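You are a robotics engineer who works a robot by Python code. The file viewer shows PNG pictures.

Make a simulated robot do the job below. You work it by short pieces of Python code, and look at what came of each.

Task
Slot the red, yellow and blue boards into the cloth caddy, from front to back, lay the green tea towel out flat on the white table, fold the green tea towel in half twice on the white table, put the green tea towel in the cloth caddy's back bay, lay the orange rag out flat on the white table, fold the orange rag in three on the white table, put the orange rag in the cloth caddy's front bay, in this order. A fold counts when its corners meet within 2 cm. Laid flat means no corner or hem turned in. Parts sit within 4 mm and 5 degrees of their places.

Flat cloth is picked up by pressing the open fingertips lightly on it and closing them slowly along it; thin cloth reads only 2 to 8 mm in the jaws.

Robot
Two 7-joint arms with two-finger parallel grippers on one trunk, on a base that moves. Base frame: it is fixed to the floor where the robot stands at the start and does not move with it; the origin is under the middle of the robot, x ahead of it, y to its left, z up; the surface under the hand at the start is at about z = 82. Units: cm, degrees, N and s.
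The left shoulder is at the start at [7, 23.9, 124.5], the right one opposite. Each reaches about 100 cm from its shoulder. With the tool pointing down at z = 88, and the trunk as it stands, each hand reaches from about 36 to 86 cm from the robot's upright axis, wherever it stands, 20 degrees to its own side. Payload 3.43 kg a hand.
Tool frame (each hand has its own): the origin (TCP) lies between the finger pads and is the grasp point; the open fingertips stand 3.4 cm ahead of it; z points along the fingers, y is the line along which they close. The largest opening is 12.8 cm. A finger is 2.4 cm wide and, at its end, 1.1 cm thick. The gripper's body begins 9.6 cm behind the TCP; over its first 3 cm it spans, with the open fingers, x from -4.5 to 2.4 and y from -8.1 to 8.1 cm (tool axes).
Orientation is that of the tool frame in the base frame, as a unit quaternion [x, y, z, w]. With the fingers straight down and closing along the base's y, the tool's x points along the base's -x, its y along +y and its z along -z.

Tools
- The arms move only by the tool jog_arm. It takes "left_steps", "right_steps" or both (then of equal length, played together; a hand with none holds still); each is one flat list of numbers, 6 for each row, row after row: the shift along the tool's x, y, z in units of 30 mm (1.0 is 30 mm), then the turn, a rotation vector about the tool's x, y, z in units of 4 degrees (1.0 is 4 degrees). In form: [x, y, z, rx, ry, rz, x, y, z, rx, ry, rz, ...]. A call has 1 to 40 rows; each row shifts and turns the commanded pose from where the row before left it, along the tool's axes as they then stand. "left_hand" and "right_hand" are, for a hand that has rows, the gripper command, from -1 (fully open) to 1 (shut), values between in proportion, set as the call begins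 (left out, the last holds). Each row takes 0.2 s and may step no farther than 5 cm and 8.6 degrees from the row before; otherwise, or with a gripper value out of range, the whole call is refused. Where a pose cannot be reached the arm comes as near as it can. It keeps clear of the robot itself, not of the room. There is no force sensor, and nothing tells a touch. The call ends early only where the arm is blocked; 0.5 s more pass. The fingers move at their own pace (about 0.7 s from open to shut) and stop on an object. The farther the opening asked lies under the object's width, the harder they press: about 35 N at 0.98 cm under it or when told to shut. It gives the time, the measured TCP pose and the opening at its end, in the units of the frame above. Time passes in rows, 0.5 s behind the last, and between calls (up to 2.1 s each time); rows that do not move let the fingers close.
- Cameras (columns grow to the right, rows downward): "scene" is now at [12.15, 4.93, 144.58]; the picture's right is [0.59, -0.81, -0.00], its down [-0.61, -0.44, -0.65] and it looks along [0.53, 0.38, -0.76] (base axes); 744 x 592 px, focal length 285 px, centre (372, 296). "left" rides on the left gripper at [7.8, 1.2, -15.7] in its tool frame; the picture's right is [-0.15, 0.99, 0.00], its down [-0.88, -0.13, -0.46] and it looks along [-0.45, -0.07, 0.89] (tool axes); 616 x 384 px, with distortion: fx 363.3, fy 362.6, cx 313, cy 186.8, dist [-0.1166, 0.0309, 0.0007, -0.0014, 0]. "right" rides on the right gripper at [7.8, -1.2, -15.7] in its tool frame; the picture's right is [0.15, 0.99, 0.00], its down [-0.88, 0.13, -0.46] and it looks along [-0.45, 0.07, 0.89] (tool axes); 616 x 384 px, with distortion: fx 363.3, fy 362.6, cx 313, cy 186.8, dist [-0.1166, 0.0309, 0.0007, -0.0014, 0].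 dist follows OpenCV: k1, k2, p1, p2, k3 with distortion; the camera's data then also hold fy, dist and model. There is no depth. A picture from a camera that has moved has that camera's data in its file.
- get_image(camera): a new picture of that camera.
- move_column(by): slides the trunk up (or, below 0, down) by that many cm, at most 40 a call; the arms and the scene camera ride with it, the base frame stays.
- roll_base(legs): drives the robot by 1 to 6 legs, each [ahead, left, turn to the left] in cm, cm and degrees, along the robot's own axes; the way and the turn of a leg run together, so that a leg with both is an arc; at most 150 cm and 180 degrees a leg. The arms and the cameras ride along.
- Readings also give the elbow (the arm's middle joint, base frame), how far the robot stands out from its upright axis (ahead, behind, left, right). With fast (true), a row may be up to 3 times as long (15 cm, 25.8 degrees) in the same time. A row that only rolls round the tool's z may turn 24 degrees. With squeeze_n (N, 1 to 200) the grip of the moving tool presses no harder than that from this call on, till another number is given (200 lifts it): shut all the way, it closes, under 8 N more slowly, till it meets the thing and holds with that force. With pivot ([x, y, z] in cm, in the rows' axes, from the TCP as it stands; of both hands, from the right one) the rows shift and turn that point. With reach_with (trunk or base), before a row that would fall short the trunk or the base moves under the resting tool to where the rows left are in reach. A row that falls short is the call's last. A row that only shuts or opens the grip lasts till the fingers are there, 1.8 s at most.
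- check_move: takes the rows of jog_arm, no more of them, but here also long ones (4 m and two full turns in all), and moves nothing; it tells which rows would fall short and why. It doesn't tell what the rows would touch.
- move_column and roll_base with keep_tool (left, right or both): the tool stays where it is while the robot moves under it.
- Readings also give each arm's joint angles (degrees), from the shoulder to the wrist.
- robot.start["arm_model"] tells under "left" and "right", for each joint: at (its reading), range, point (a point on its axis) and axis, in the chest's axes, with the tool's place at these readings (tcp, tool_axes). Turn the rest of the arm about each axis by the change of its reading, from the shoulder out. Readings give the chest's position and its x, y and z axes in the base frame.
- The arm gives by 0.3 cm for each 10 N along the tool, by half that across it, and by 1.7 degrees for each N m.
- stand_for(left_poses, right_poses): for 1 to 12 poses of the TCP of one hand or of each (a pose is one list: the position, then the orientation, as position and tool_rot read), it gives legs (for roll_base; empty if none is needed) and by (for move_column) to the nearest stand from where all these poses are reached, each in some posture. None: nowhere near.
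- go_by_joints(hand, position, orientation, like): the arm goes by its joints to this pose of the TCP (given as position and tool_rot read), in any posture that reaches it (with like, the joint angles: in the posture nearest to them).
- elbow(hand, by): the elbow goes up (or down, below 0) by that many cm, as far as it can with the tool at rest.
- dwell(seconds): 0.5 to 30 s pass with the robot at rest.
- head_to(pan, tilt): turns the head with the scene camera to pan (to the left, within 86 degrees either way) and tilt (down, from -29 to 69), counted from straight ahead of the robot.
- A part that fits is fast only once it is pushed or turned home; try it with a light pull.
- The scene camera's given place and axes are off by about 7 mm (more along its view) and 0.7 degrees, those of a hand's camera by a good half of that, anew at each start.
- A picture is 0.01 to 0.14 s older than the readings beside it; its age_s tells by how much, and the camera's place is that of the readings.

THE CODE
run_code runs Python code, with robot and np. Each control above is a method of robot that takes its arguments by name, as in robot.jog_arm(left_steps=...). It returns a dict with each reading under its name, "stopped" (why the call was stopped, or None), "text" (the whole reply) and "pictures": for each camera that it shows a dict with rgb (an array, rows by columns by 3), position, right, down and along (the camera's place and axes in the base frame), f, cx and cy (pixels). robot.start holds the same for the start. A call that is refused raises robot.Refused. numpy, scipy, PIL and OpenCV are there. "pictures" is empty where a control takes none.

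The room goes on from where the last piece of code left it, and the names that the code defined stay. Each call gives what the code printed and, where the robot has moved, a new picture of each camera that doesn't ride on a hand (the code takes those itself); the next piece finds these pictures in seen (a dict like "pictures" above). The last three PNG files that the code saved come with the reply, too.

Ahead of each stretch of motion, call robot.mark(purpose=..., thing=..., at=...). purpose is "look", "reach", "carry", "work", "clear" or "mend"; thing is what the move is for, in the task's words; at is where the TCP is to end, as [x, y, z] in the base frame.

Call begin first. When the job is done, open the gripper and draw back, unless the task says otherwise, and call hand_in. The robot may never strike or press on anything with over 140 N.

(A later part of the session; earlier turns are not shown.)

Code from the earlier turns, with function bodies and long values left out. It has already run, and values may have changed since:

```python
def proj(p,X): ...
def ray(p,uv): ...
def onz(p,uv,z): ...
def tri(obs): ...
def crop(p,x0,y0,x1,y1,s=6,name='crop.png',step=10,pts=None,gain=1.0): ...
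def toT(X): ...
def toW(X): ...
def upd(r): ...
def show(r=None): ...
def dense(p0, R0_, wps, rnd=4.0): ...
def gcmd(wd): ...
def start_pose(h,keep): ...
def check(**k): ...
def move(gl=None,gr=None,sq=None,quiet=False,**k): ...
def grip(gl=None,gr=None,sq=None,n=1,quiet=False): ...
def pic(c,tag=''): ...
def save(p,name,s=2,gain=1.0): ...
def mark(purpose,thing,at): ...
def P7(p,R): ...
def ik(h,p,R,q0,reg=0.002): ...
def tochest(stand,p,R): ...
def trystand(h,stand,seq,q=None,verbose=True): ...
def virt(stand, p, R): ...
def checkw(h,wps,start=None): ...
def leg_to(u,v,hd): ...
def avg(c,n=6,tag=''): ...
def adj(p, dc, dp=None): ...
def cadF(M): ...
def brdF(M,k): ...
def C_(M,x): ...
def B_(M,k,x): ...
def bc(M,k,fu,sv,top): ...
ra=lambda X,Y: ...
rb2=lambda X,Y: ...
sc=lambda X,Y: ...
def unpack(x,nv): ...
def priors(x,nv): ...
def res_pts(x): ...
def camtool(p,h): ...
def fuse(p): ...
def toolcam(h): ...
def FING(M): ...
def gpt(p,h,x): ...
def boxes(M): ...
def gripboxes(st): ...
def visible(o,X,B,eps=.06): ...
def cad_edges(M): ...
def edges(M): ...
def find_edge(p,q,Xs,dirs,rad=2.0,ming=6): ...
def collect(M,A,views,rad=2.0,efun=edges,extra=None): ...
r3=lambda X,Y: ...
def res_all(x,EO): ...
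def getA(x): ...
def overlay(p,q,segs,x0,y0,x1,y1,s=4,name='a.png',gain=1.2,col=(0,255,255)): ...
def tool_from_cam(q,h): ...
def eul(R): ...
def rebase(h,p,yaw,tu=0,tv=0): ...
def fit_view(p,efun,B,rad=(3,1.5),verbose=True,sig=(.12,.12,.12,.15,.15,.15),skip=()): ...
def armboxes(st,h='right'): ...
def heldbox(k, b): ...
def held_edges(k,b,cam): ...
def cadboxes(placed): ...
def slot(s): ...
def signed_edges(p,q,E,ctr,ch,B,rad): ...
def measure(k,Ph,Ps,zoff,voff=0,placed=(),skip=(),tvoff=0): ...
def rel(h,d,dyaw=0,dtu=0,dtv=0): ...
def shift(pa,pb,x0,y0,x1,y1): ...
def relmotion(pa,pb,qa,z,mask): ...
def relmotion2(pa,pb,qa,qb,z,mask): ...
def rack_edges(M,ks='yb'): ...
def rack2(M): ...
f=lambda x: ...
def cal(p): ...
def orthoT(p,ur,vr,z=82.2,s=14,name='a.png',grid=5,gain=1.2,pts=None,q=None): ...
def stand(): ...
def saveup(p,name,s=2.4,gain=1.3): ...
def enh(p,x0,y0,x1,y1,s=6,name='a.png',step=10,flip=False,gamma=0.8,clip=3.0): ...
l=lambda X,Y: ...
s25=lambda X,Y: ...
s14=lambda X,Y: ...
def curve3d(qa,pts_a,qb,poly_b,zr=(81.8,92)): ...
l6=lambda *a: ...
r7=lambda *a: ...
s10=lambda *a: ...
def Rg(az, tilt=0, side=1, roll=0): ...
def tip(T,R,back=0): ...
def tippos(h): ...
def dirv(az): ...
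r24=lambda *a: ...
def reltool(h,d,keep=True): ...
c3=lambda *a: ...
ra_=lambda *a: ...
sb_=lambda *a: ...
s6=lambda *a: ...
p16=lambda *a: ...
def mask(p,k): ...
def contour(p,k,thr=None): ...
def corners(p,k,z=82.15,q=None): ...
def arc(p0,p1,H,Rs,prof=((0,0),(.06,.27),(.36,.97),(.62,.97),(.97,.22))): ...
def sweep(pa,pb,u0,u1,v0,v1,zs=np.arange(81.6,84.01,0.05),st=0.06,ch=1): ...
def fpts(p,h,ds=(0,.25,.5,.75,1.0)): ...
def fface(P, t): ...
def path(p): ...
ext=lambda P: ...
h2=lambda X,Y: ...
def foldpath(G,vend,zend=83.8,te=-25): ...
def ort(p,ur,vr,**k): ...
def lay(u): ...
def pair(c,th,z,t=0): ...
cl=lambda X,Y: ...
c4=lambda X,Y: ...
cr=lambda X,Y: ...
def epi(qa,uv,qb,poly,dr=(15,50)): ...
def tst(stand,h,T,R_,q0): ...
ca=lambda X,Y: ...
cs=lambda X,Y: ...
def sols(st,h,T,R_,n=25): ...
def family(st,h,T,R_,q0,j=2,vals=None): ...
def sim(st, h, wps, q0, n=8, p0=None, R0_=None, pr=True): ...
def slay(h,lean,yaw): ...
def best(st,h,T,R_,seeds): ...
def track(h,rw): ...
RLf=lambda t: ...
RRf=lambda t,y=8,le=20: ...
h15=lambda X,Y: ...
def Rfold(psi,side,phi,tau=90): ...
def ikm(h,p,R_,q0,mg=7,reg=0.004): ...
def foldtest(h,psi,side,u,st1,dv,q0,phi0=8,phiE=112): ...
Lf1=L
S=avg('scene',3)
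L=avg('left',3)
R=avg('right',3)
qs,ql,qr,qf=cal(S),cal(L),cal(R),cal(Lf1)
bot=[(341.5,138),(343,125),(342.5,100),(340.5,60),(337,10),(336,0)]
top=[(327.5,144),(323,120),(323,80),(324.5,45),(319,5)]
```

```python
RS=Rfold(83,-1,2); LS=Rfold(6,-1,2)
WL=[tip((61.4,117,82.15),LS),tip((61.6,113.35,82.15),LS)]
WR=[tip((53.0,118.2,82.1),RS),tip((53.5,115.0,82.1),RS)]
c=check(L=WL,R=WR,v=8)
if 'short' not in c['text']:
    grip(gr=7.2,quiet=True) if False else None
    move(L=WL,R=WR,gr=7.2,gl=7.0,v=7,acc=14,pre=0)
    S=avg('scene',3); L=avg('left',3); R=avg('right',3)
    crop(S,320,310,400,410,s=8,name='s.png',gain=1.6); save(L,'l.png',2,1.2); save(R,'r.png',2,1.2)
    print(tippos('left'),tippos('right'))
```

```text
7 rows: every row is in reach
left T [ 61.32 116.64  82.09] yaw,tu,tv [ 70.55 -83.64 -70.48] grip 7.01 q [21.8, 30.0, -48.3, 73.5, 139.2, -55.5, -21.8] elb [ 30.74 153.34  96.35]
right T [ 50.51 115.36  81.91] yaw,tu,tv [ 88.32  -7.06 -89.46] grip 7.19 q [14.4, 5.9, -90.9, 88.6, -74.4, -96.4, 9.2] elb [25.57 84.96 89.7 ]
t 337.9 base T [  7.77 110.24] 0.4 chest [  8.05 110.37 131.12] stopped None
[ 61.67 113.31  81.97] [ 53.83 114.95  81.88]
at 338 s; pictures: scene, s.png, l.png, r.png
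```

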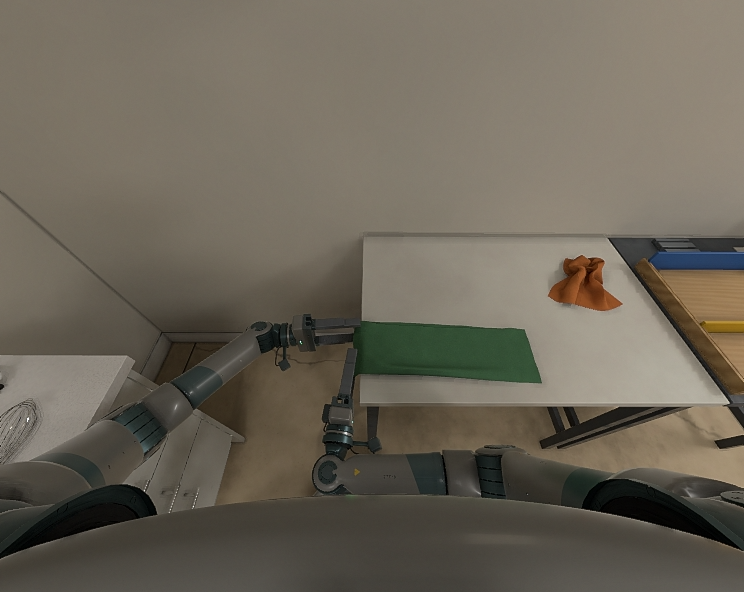

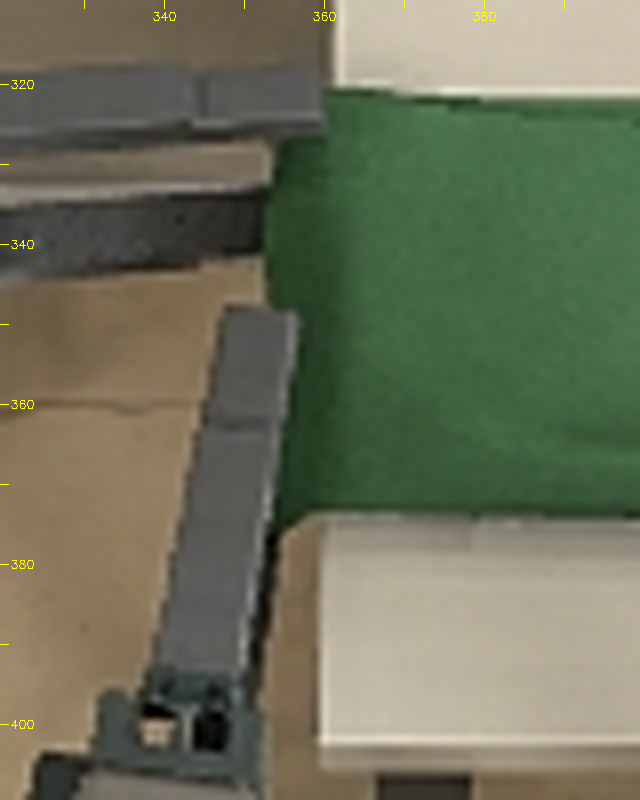

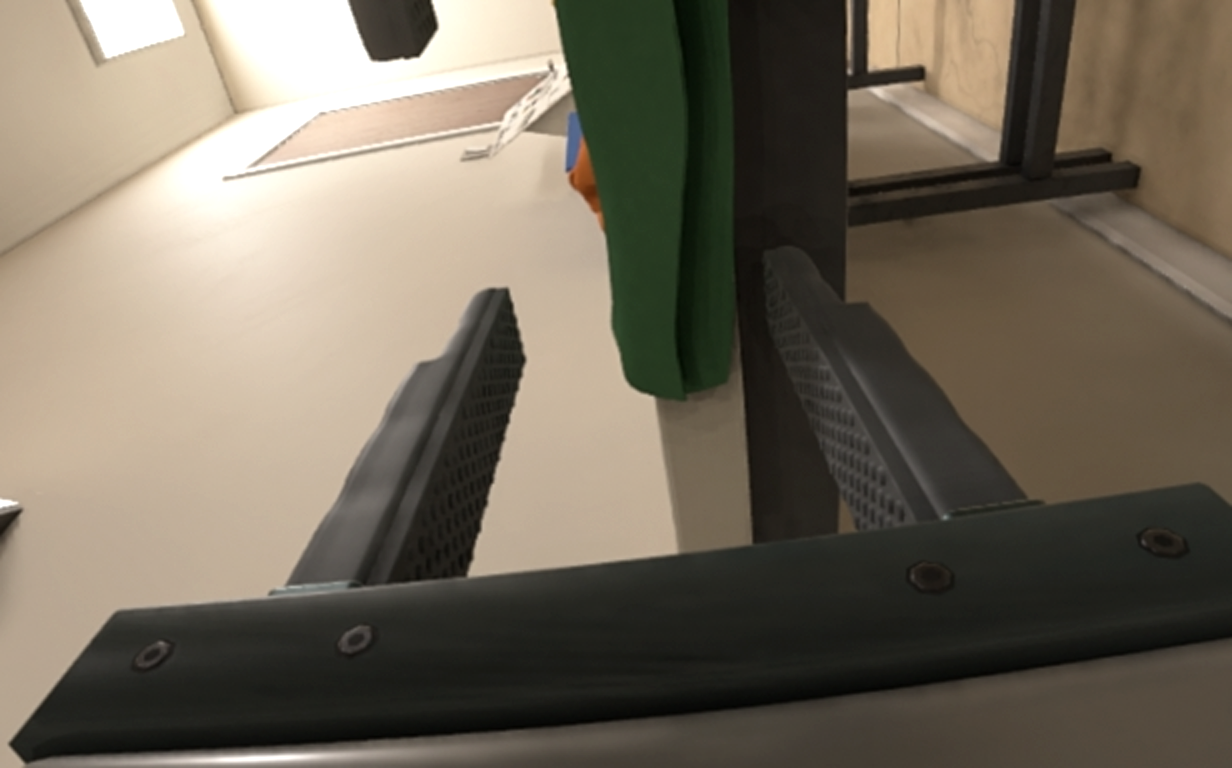

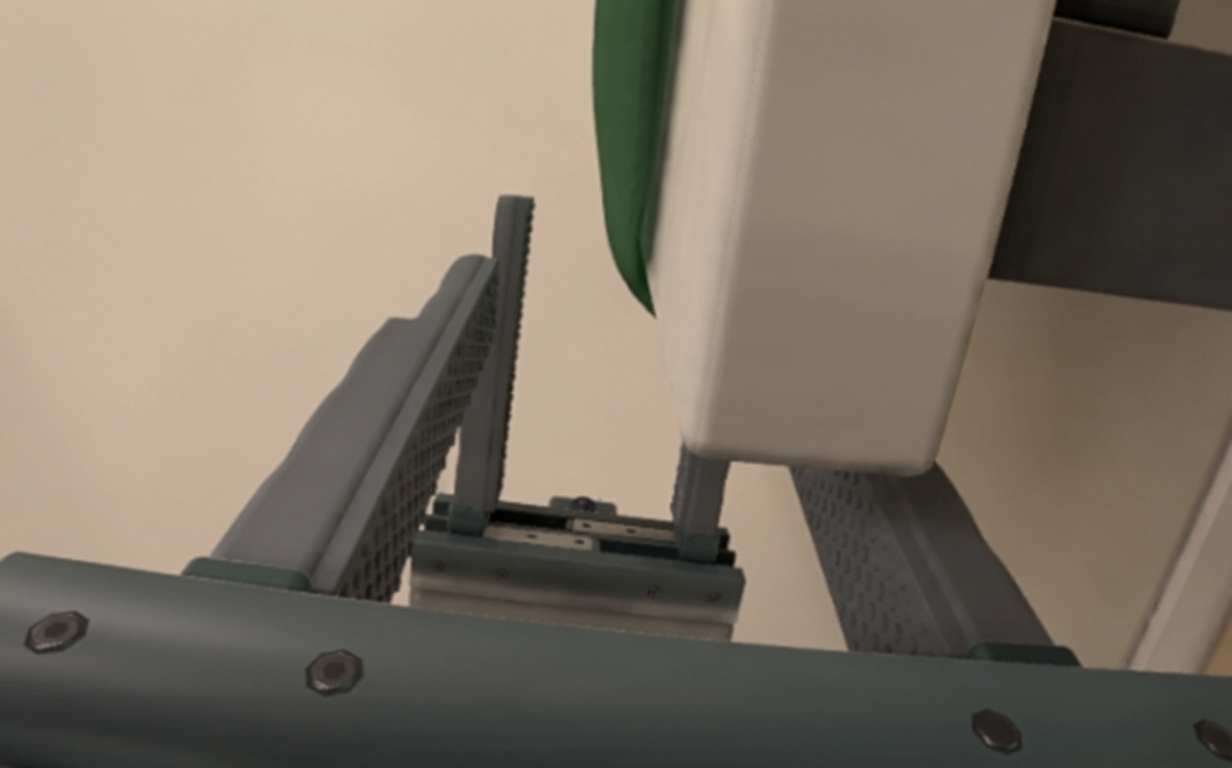

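```python
RS=Rfold(86,-1,2)
move(R=[tip((53.0,114.5,82.2),RS)],L=[tip((61.6,113.25,82.2),LS)],v=5,quiet=True)
mark('work','left end of the folded green tea towel',(61.3,116.6,82.2))
move(L=[rel('left',(0,0.6,0))],R=[rel('right',(0,0.55,0))],gl=3.9,gr=3.9,v=4,keep=True,quiet=True)
La=avg('left',2); Sa=avg('scene',2)
show(); enh(La,250,0,420,230,s=4,name='l.png',gamma=0.6); crop(Sa,320,310,400,410,s=8,name='s.png',gain=1.6)
```

```text
left T [ 61.19 117.32  82.37] yaw,tu,tv [ 71.44 -83.6  -71.28] grip 3.89 q [21.6, 30.8, -47.8, 74.1, 139.3, -55.8, -21.4] elb [ 30.75 154.35  96.6 ]
right T [ 49.36 115.23  82.31] yaw,tu,tv [ 88.06  -4.2  -90.09] grip 3.9 q [14.4, 7.6, -92.3, 90.8, -75.5, -95.1, 9.2] elb [25.24 83.93 90.13]
t 339.8 base T [  7.77 110.24] 0.4 chest [  8.05 110.37 131.12] stopped None
at 340 s; pictures: scene, l.png, s.png
```

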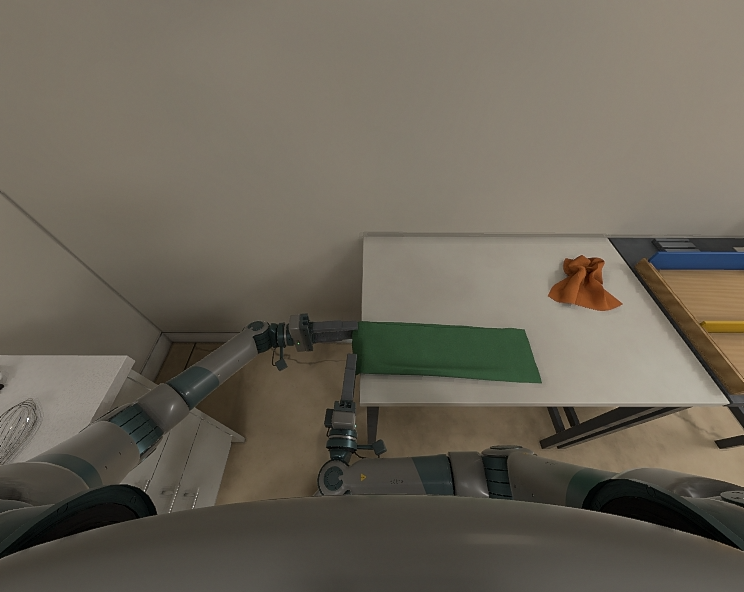

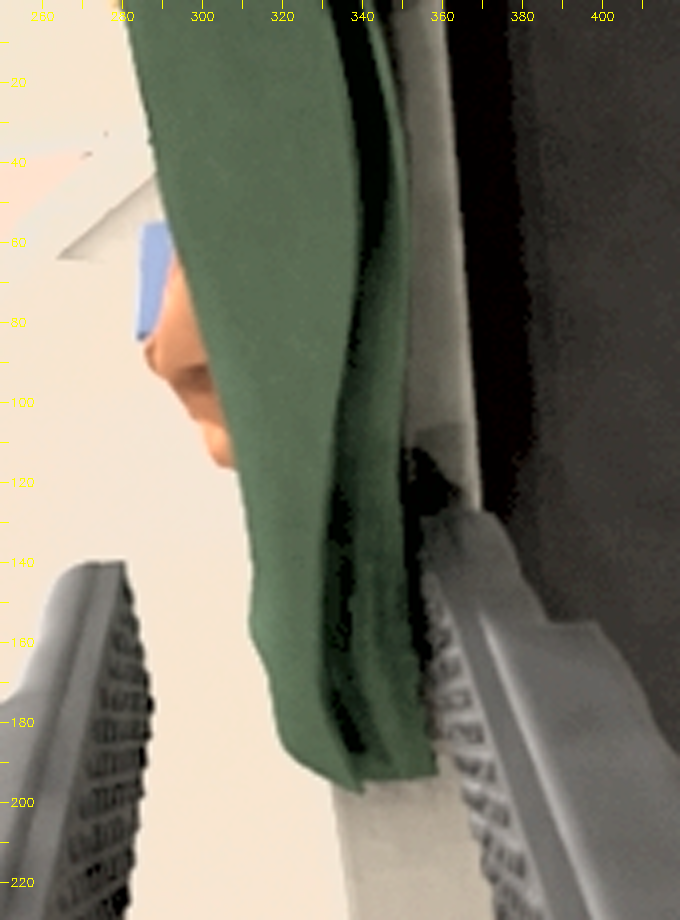

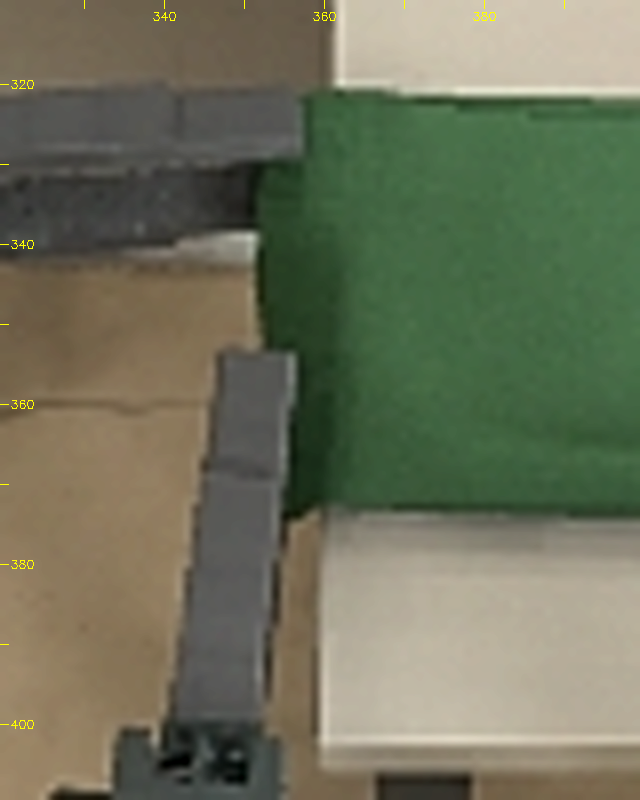

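```python
move(L=[rel('left',(0,0.3,0))],R=[rel('right',(0,0.3,0))],gl=1.6,gr=1.6,v=4,keep=True,quiet=True)
La=avg('left',2)
move(L=[rel('left',(0,-1.0,0.25))],R=[rel('right',(0,-0.95,0.25))],v=3,keep=True)
Lb=avg('left',2); Sa=avg('scene',2)
enh(La,250,0,420,230,s=4,name='l0.png',gamma=0.6); enh(Lb,250,0,420,230,s=4,name='l.png',gamma=0.6); crop(Sa,320,310,400,410,s=8,name='s.png',gain=1.6)
print(tippos('left'),tippos('right'))
```

```text
left T [ 61.46 116.46  82.55] yaw,tu,tv [ 71.09 -83.5  -71.35] grip 1.61 q [21.7, 30.1, -47.8, 74.2, 138.7, -55.3, -21.3] elb [ 30.58 153.98  96.73]
right T [ 49.45 114.68  82.57] yaw,tu,tv [ 88.08  -4.32 -90.21] grip 1.58 q [14.3, 8.5, -92.1, 92.0, -75.6, -95.0, 8.7] elb [25.35 83.27 89.92]
t 341.7 base T [  7.77 110.24] 0.4 chest [  8.05 110.35 131.12] stopped None
[ 61.82 113.13  82.43] [ 52.79 114.43  82.58]
at 342 s; pictures: scene, l0.png, l.png, s.png
```

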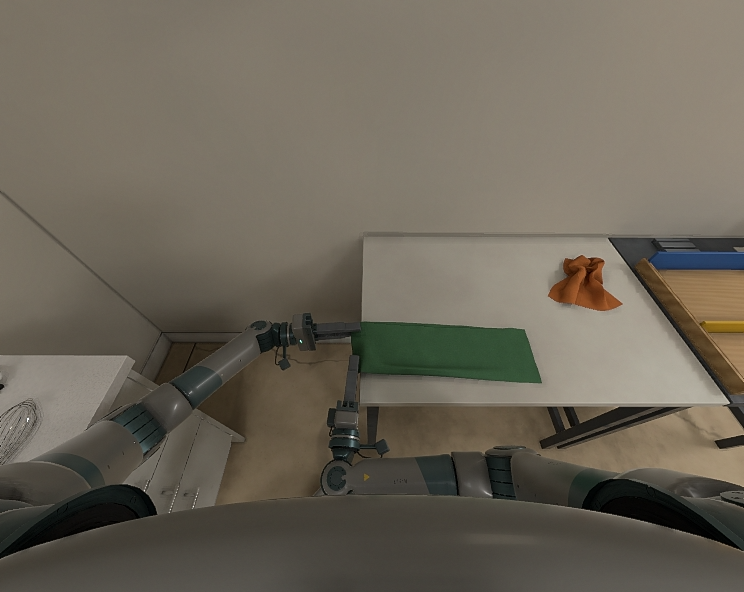

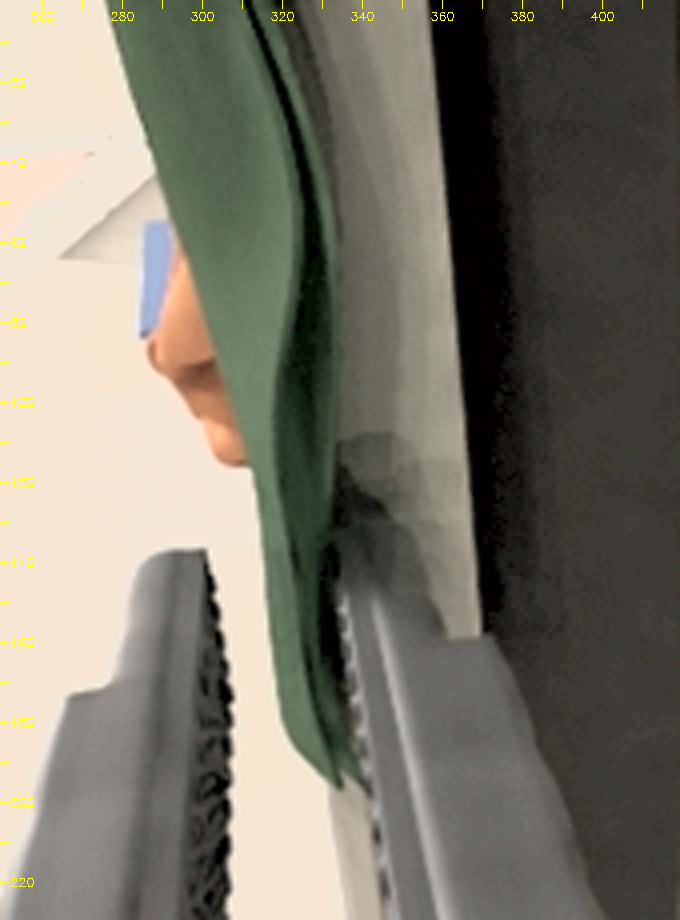

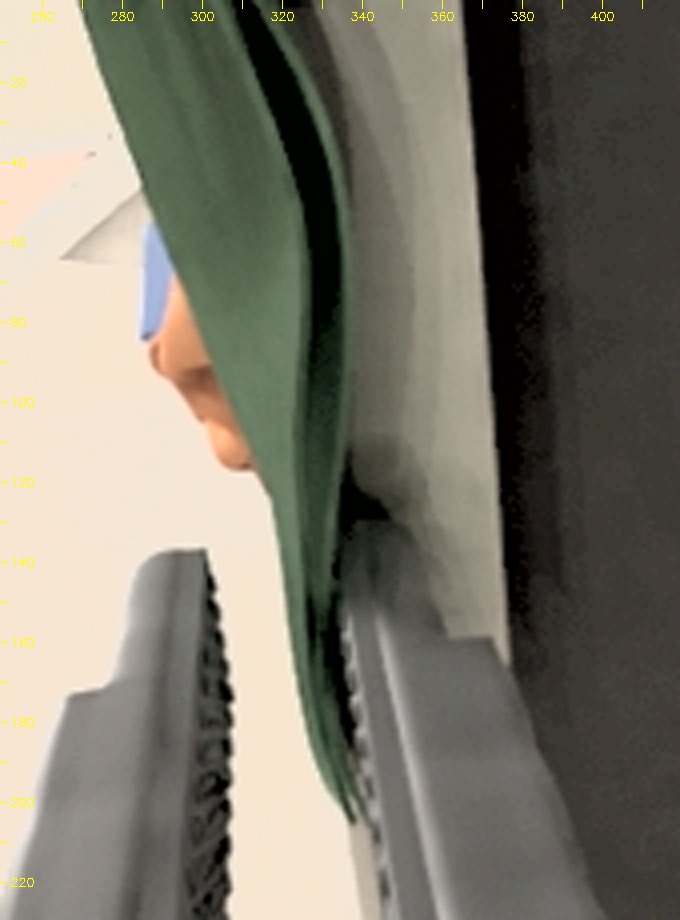

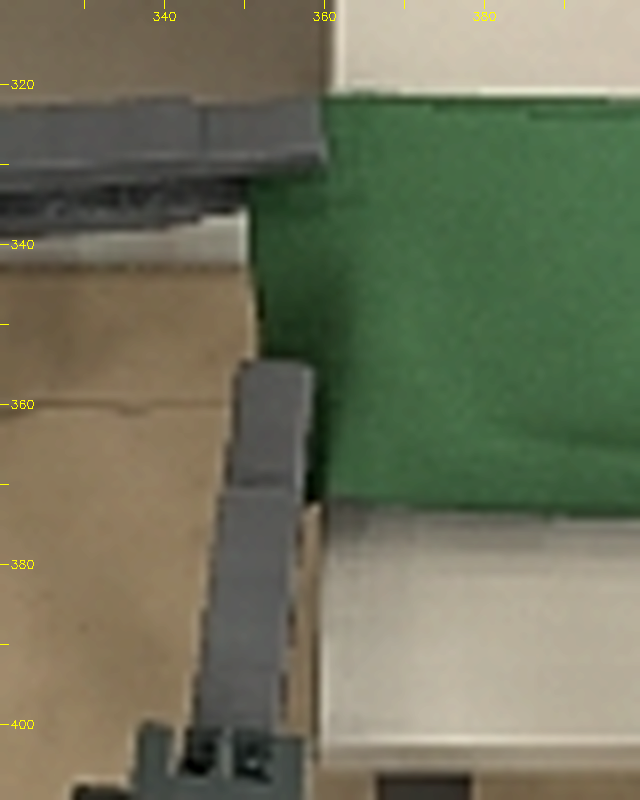

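```python
grip(gl=0,gr=0,sq=200)
G0={'left':tippos('left').copy(),'right':tippos('right').copy()}; print(G0)
Lb=avg('left',2); Sa=avg('scene',2); Rb=avg('right',2)
enh(Lb,250,0,420,230,s=4,name='l.png',gamma=0.6); crop(Sa,320,310,400,410,s=8,name='s.png',gain=1.6); save(Rb,'r.png',1.5,1.2)
```

```text
left T [ 61.46 116.45  82.56] yaw,tu,tv [ 73.13 -83.58 -73.37] grip 0.29 q [21.7, 30.1, -47.8, 74.2, 138.7, -55.3, -21.3] elb [ 30.58 153.98  96.73]
right T [ 49.45 114.66  82.6 ] yaw,tu,tv [ 88.25  -4.37 -90.26] grip 0.27 q [14.3, 8.5, -92.1, 92.1, -75.6, -95.0, 8.7] elb [25.35 83.27 89.92]
t 342.2 base T [  7.77 110.24] 0.4 chest [  8.05 110.36 131.12] stopped None
{'left': array([ 61.82, 113.12,  82.45]), 'right': array([ 52.79, 114.4 ,  82.61])}
at 342 s; pictures: scene, l.png, s.png, r.png
```

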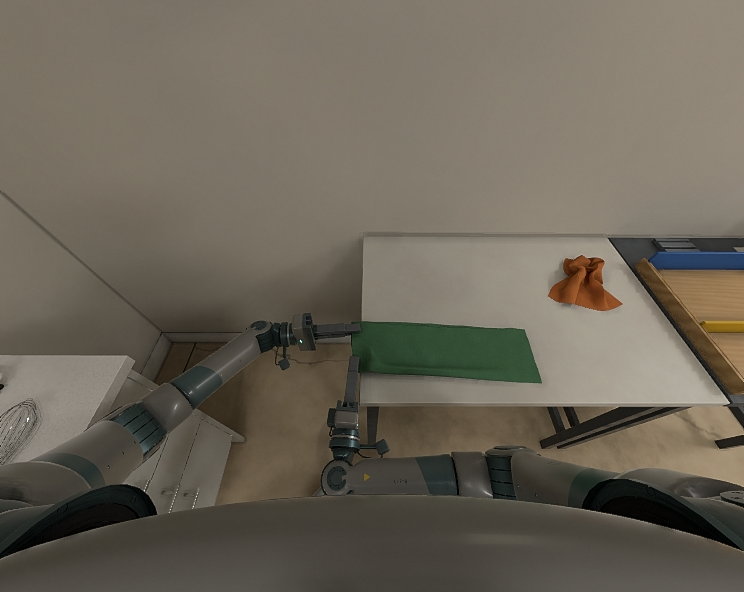

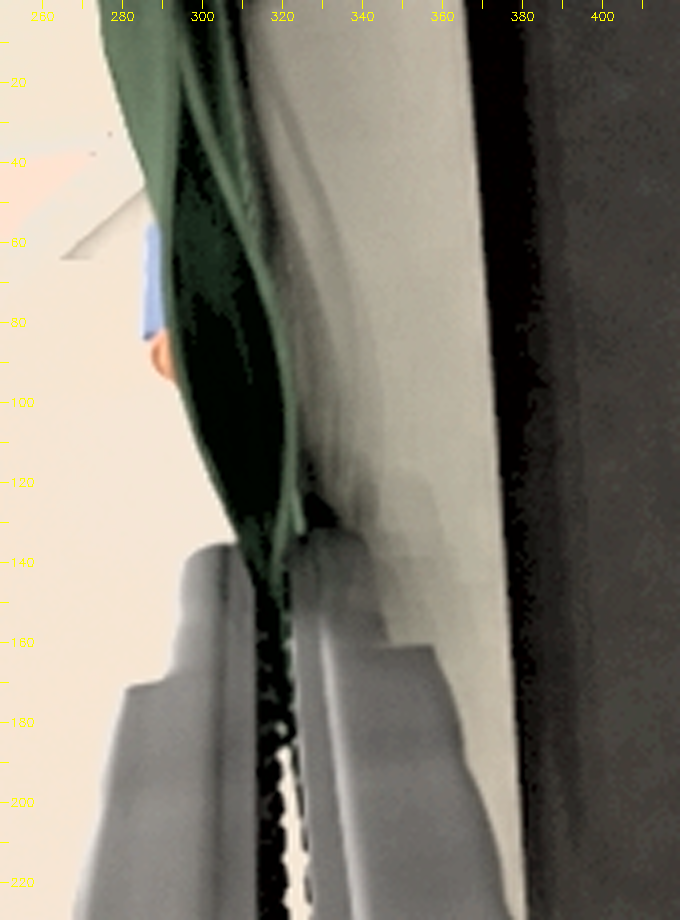

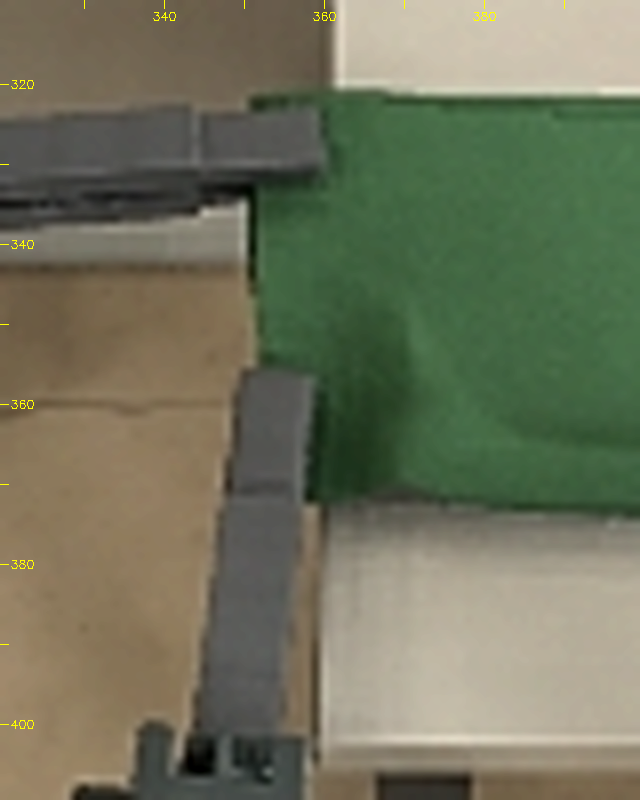

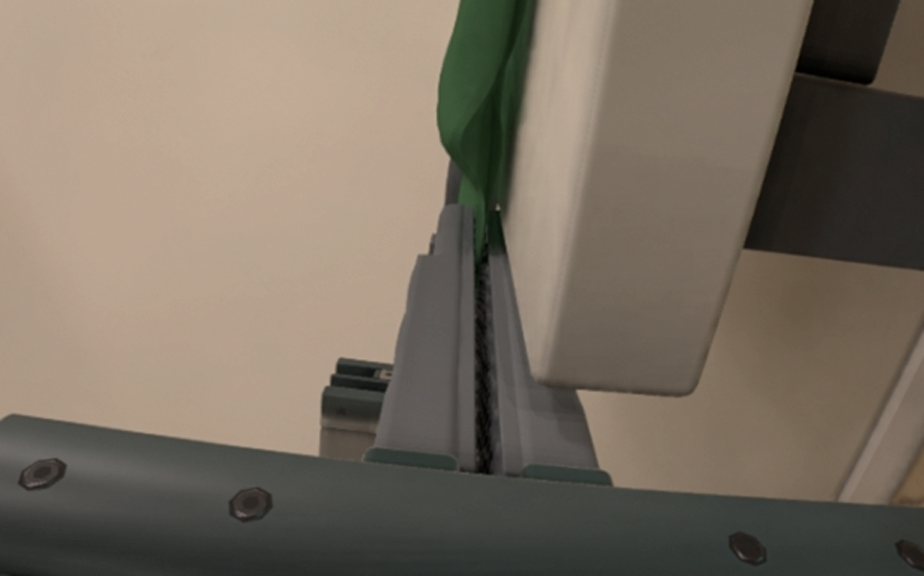

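```python
def barL(u,v,z,ph,psi=6): return tip((u,v,z),Rfold(psi,-1,ph))
def barR(u,v,z,ph,psi=86): return tip((u-9.0,v+0.08+1.2*np.cos(np.radians(ph)),z+1.2*np.sin(np.radians(ph))+0.1),Rfold(psi,-1,ph))
P1=[(61.8,112.9,84.6,8),(61.7,112.0,88,22),(61.5,108.5,92.5,45),(61.3,105,95,62)]
WL=[barL(*x) for x in P1]; WR=[barR(*x) for x in P1]
c=check(L=WL,R=WR,v=12)
if 'short' not in c['text']:
    mark('work','green tea towel',(59,68,87))
    move(L=WL,R=WR,v=12,acc=25)
    S=avg('scene',2); L=avg('left',2); R=avg('right',2)
    crop(S,310,280,560,420,s=4,name='s.png',gain=1.6); save(L,'l.png',1.5,1.2); save(R,'r.png',1.5,1.2)
```

```text
11 rows: every row is in reach
left T [ 60.84 106.54  98.15] yaw,tu,tv [  2.83 -27.9   -6.57] grip 0.29 q [75.5, 27.0, -91.4, 113.4, 70.0, -59.7, 89.1] elb [ 52.8  151.07 121.1 ]
right T [ 49.08 105.75  96.23] yaw,tu,tv [ 27.63  -1.34 -86.26] grip 0.27 q [12.4, 22.3, -84.5, 128.1, -71.9, -92.1, 45.8] elb [24.04 73.15 91.26]
t 346.0 base T [  7.77 110.24] 0.4 chest [  8.12 110.2  131.22] stopped None
at 346 s; pictures: scene, s.png, l.png, r.png
```

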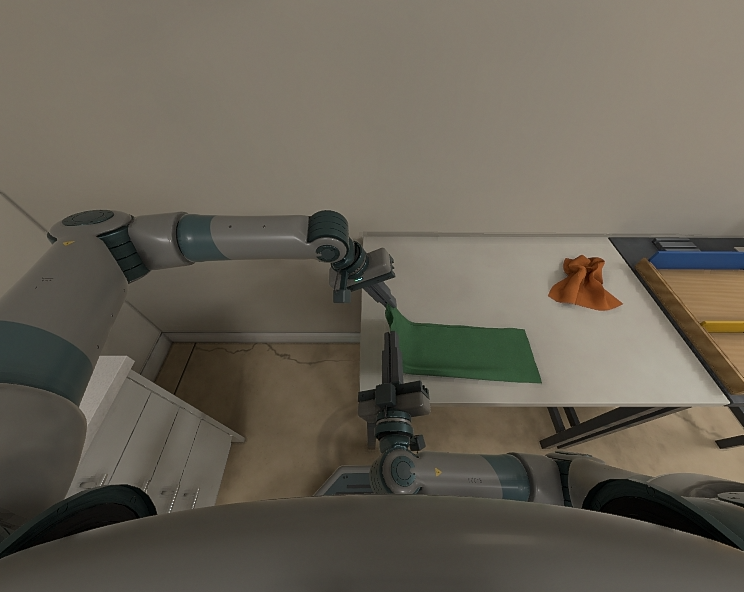

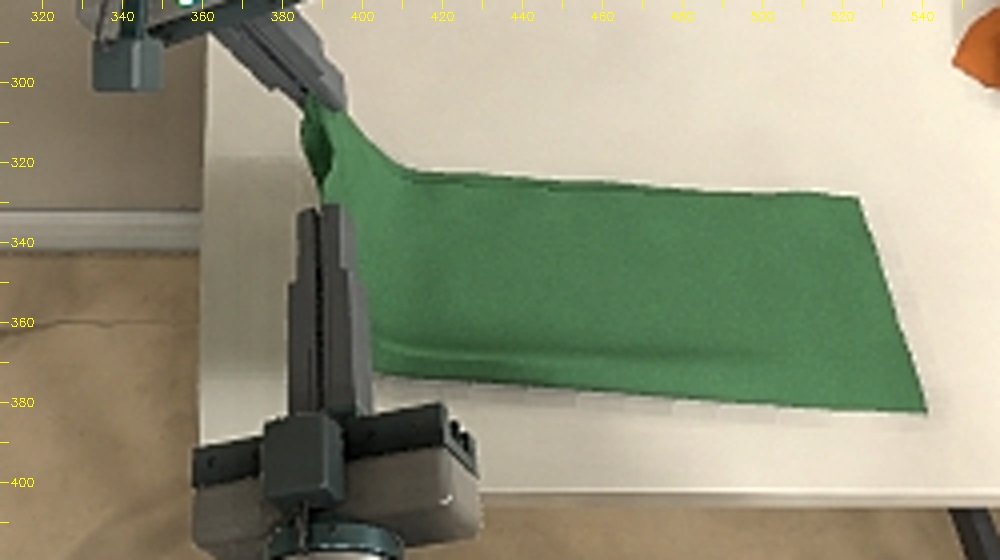

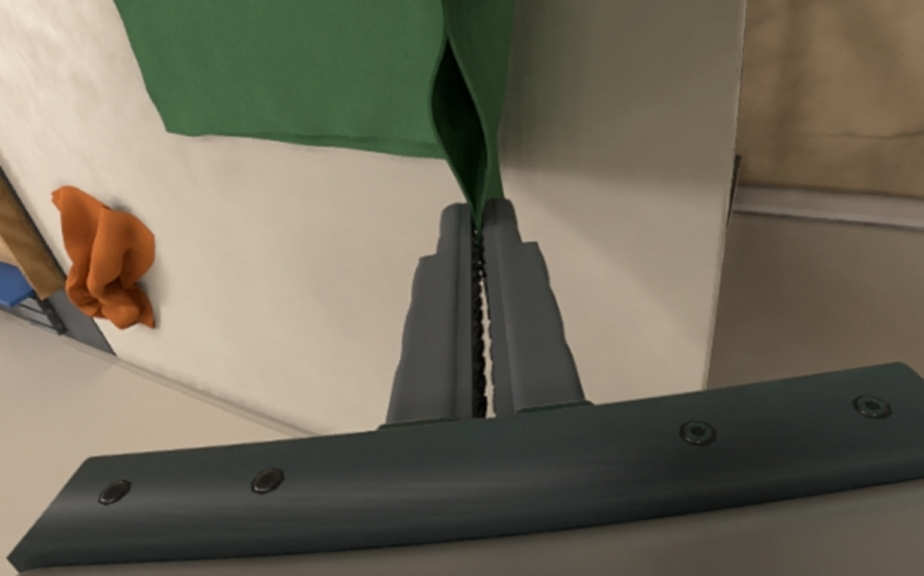

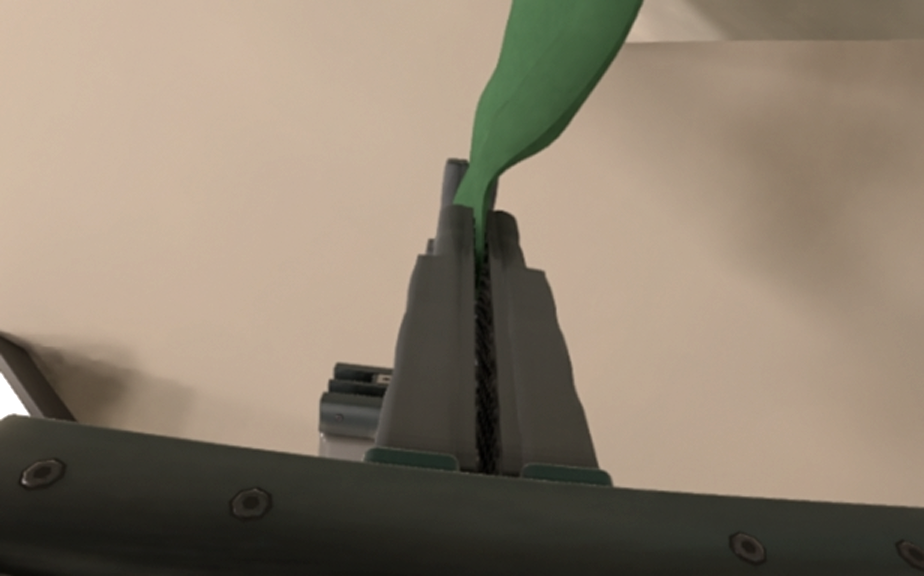

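```python
upd(robot.roll_base(legs=[leg_to(6.6,83.0,0.4)])); show()
print(tippos('left'),tippos('right'))
S=avg('scene',2); L=avg('left',2)
qs,ql=cal(S),cal(L)
crop(S,300,280,480,420,s=5,name='s.png',gain=1.6); save(L,'l.png',1.5,1.2)
```

```text
left T [59.6  79.09 98.18] yaw,tu,tv [  2.82 -27.79  -6.58] grip 0.29 q [75.5, 27.0, -91.4, 113.5, 70.0, -59.7, 89.1] elb [ 51.39 123.27 121.11]
right T [47.98 78.16 96.21] yaw,tu,tv [ 27.71  -1.27 -86.24] grip 0.27 q [12.4, 22.3, -84.5, 128.1, -71.9, -92.0, 45.9] elb [23.13 45.76 91.24]
t 348.4 base T [ 6.93 82.59] 0.5 chest [  6.95  82.58 131.18] stopped None
[59.94 77.53 95.24] [51.32 78.09 95.99]
at 348 s; pictures: scene, s.png, l.png
```

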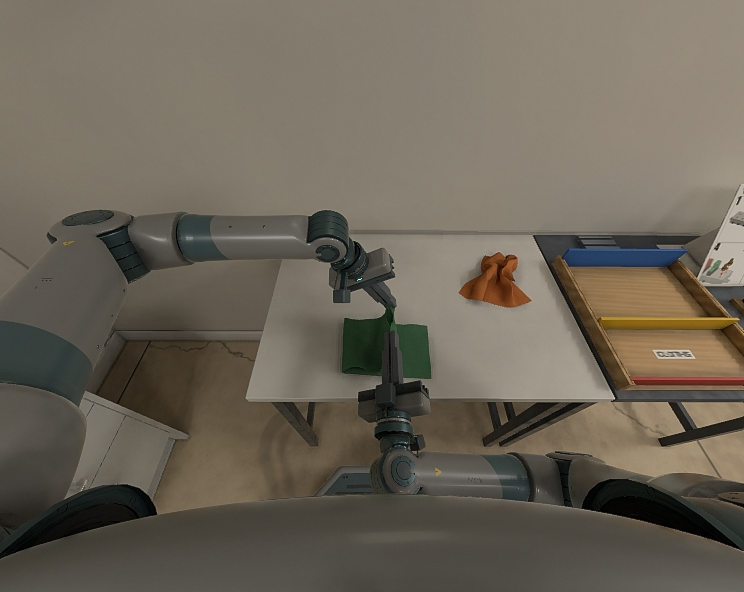

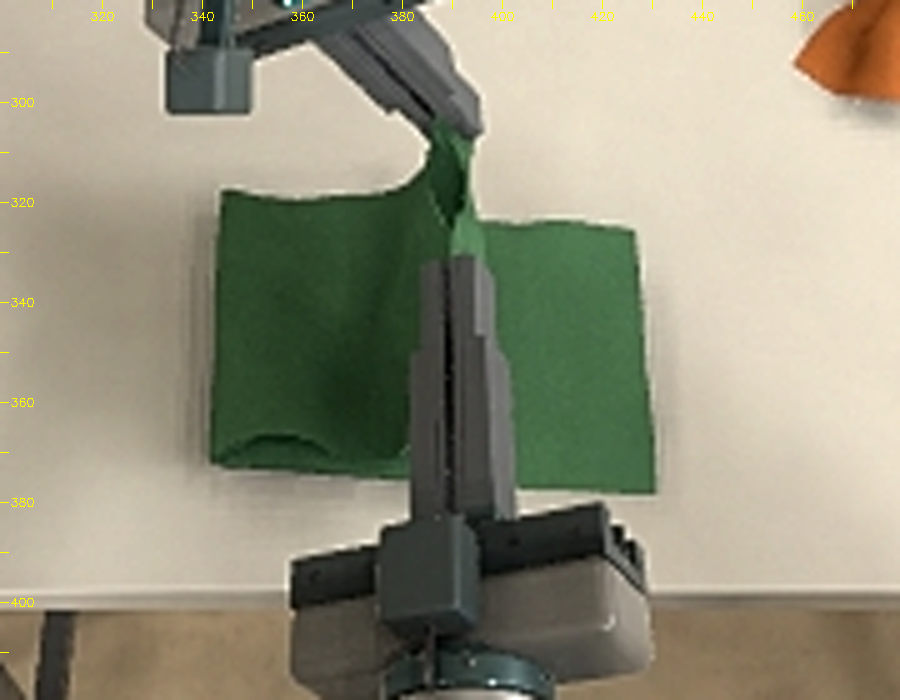

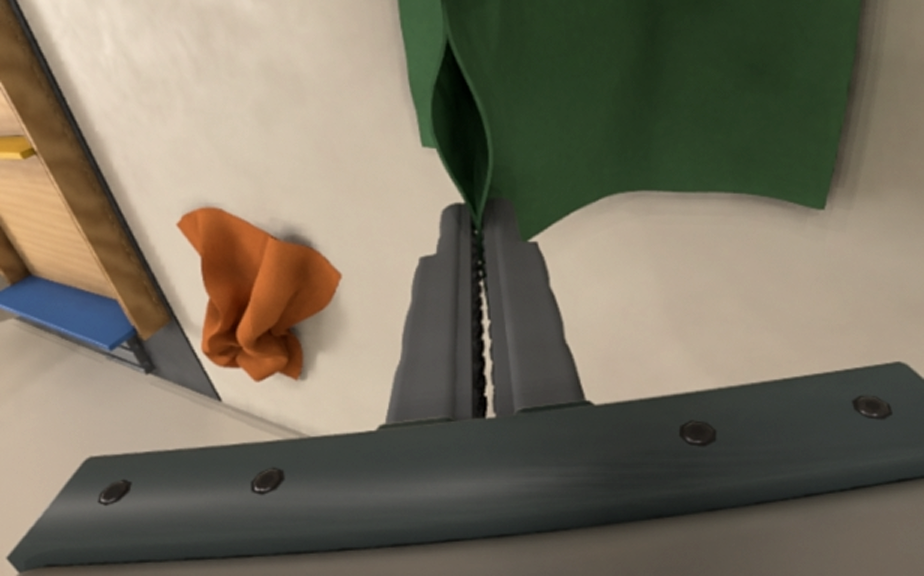

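```python
print([toT(x).round(2) for x in onz(qs,[(426.5,325.8),(430.7,378),(344,317.5),(341.7,372)],82.3)])
print([toT(x).round(2) for x in onz(ql,[h15(421,147),h15(825,209)],82.3)])
P2=[(59.6,73.5,91.5,86),(59.2,70.6,87,106),(59.1,69.4,84.3,120)]
WL=[barL(*x) for x in P2]; WR=[barR(x[0]-0.1,*x[1:]) for x in P2]
c=check(L=WL,R=WR,v=10)
```

```text
[array([61.6 , 66.61, 82.3 ]), array([46.34, 67.35, 82.3 ]), array([64.34, 90.15, 82.3 ]), array([47.9 , 89.79, 82.3 ])]
[array([61.82, 66.59, 82.3 ]), array([64.18, 90.22, 82.3 ])]
10 rows: every row is in reach
at 348 s; pictures: scene
```

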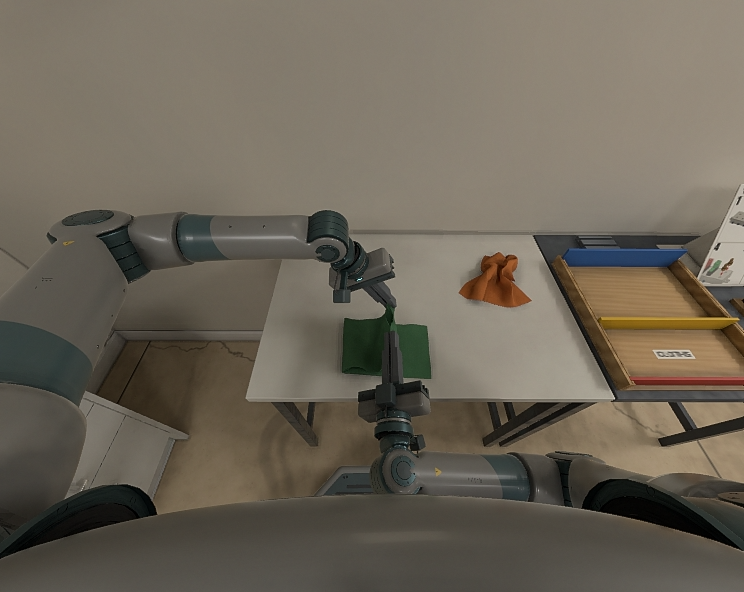

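```python
move(L=WL,R=WR,v=10,acc=20)
print(tippos('left'),tippos('right'))
S=avg('scene',3); L=avg('left',2); R=avg('right',2)
crop(S,320,290,470,400,s=7,name='s.png',gain=1.6); save(L,'l.png',1.5,1.2); save(R,'r.png',1.5,1.2)
```

```text
left T [58.74 67.8  87.22] yaw,tu,tv [-3.3  29.98 -6.72] grip 0.29 q [74.7, -23.6, -112.5, 58.3, 77.4, -98.5, 84.4] elb [ 49.77  87.14 119.79]
right T [46.57 68.65 85.61] yaw,tu,tv [-29.82   1.74 -86.49] grip 0.27 q [4.5, 36.9, -80.7, 117.5, -78.0, -79.4, 127.6] elb [17.48 35.77 95.09]
t 351.3 base T [ 6.92 82.61] 0.5 chest [  6.95  82.37 131.18] stopped None
[59.08 69.48 84.34] [49.92 68.76 85.4 ]
at 351 s; pictures: scene, s.png, l.png, r.png
```

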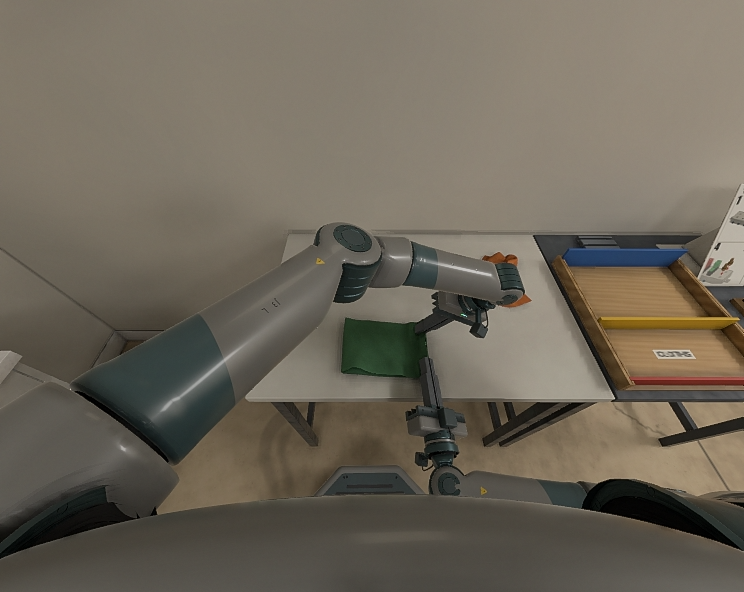

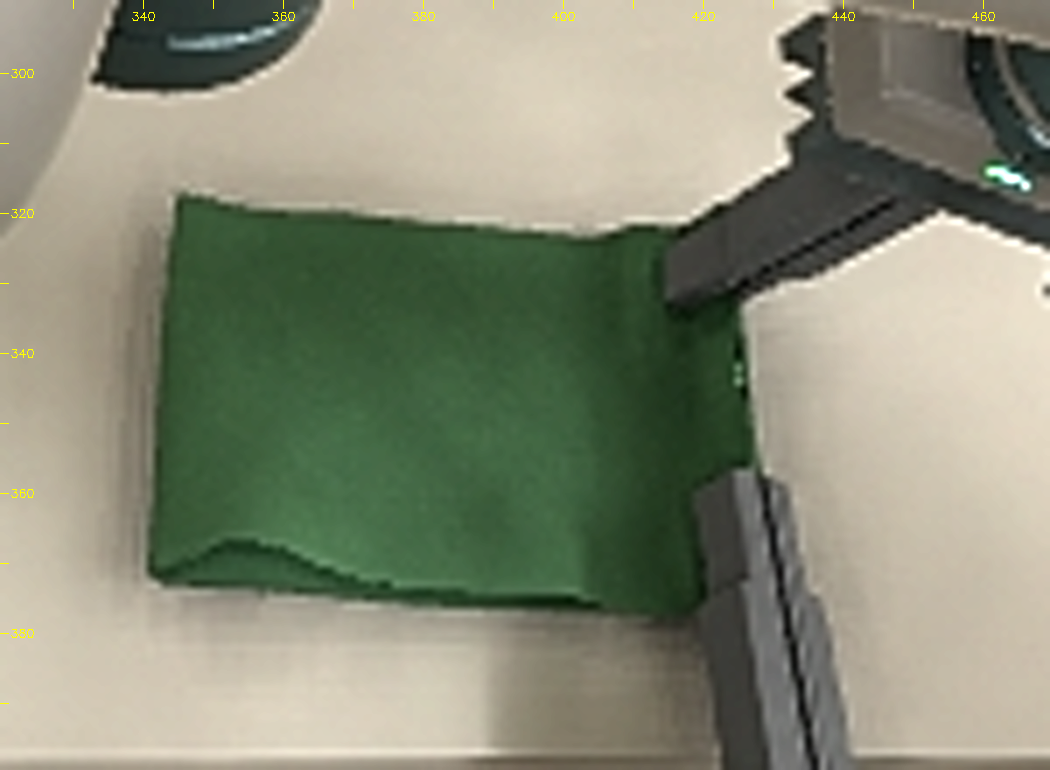

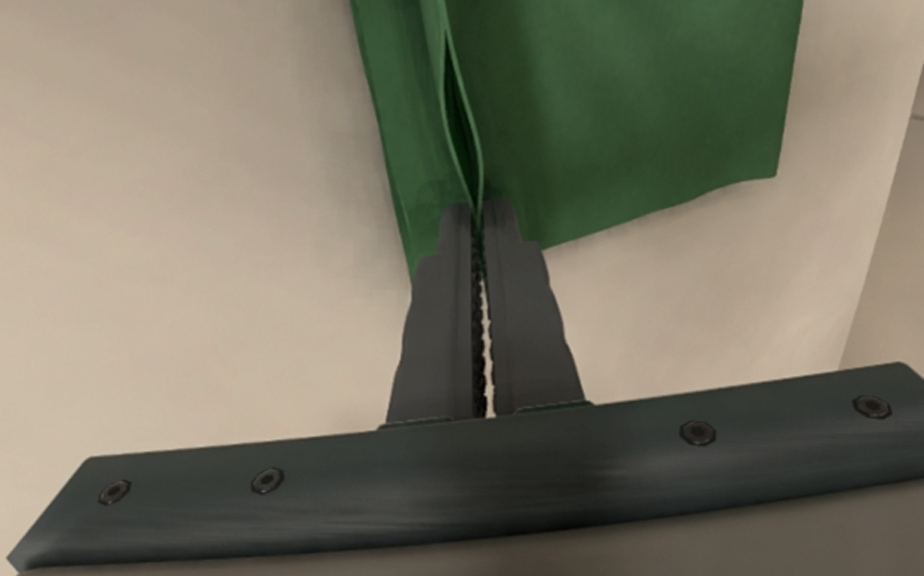

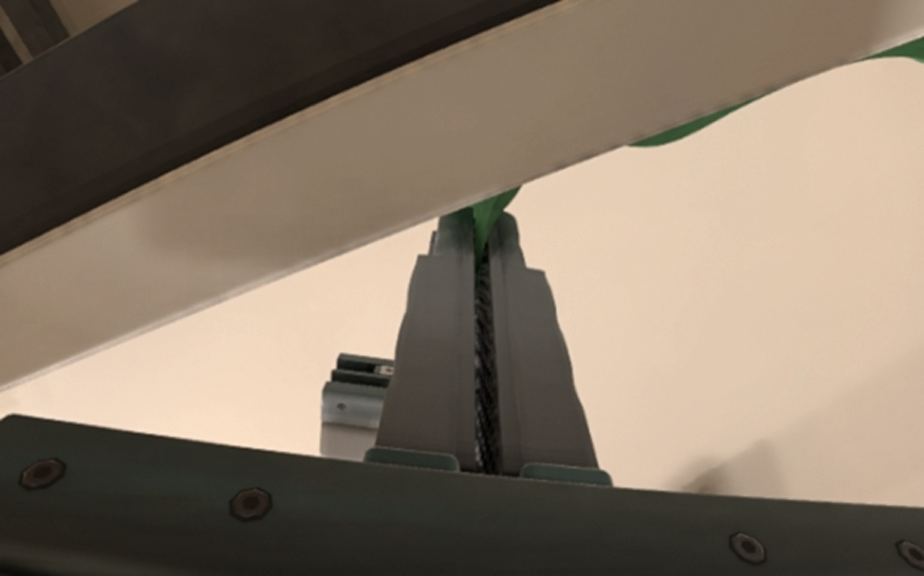

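```python
WL=[barL(59.1,68.7,84.7,118),barL(59.1,66.2,87.2,108),barL(59.0,68.5,96,88)]
WR=[barR(59.0,68.7,84.8,118),barR(58.8,66.0,87.3,110),barR(57.5,64.5,94,100,psi=70)]
c=check(L=WL,R=WR,v=10)
if 'short' not in c['text']:
    mark('clear','green tea towel',(59,68,99))
    move(L=WL,R=WR,gl=3.0,gr=3.0,v=10,acc=14)
    S=avg('scene',3); L=avg('left',2)
    crop(S,320,290,470,400,s=7,name='s.png',gain=1.6); save(L,'l.png',2,1.2)
```

```text
9 rows: right hand would fall short: row 8, 9 (row 8: joint 4 at its end (1 is at the shoulder); short by 1.0 cm and 2.0 degrees; the last pose is in reach with the trunk moved by 5.0 cm; with reach_with the robot looks for a place from which the rows are in reach)
at 351 s; pictures: scene
```

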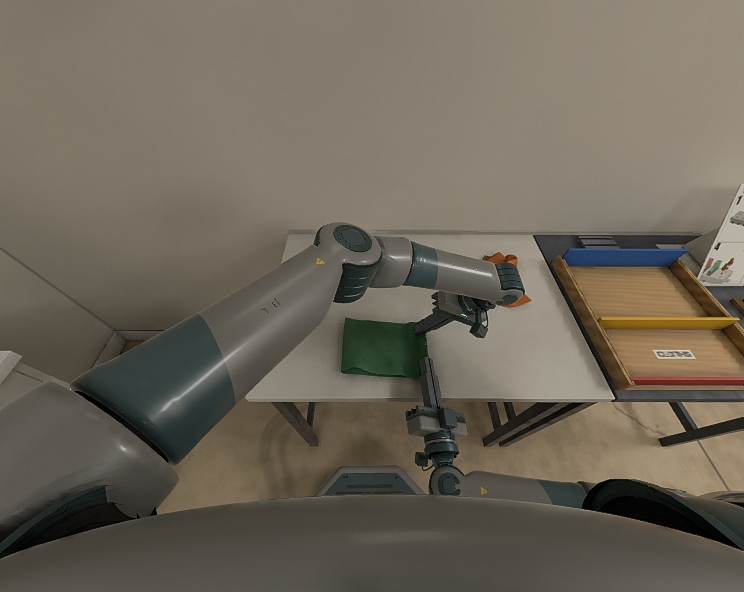

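```python
WL=[barL(59.1,68.7,84.7,118),barL(59.1,66.2,87.2,108),barL(59.0,69.5,96,86)]
WR=[barR(59.0,68.7,84.8,118),barR(58.8,66.0,87.3,110),barR(60.0,62.5,91.5,100,psi=84)]
c=check(L=WL,R=WR,v=10)
if 'short' not in c['text']:
    mark('clear','green tea towel',(59,68,99))
    move(L=WL,R=WR,gl=3.0,gr=3.0,v=10,acc=14)
    S=avg('scene',3); L=avg('left',2)
    crop(S,320,290,470,400,s=7,name='s.png',gain=1.6); save(L,'l.png',2,1.2)
```

```text
9 rows: every row is in reach
left T [58.67 69.55 99.26] yaw,tu,tv [ 0.43 -4.21 -6.45] grip 2.99 q [82.0, 2.1, -93.7, 98.0, 74.6, -83.5, 96.6] elb [ 55.74 105.18 125.  ]
right T [47.56 62.27 93.22] yaw,tu,tv [-10.07   0.92 -84.32] grip 2.98 q [7.9, 48.4, -80.2, 133.6, -69.9, -81.6, 102.7] elb [ 18.68  28.79 100.94]
t 354.1 base T [ 6.93 82.6 ] 0.5 chest [  6.94  82.42 131.16] stopped None
at 354 s; pictures: scene, s.png, l.png
```

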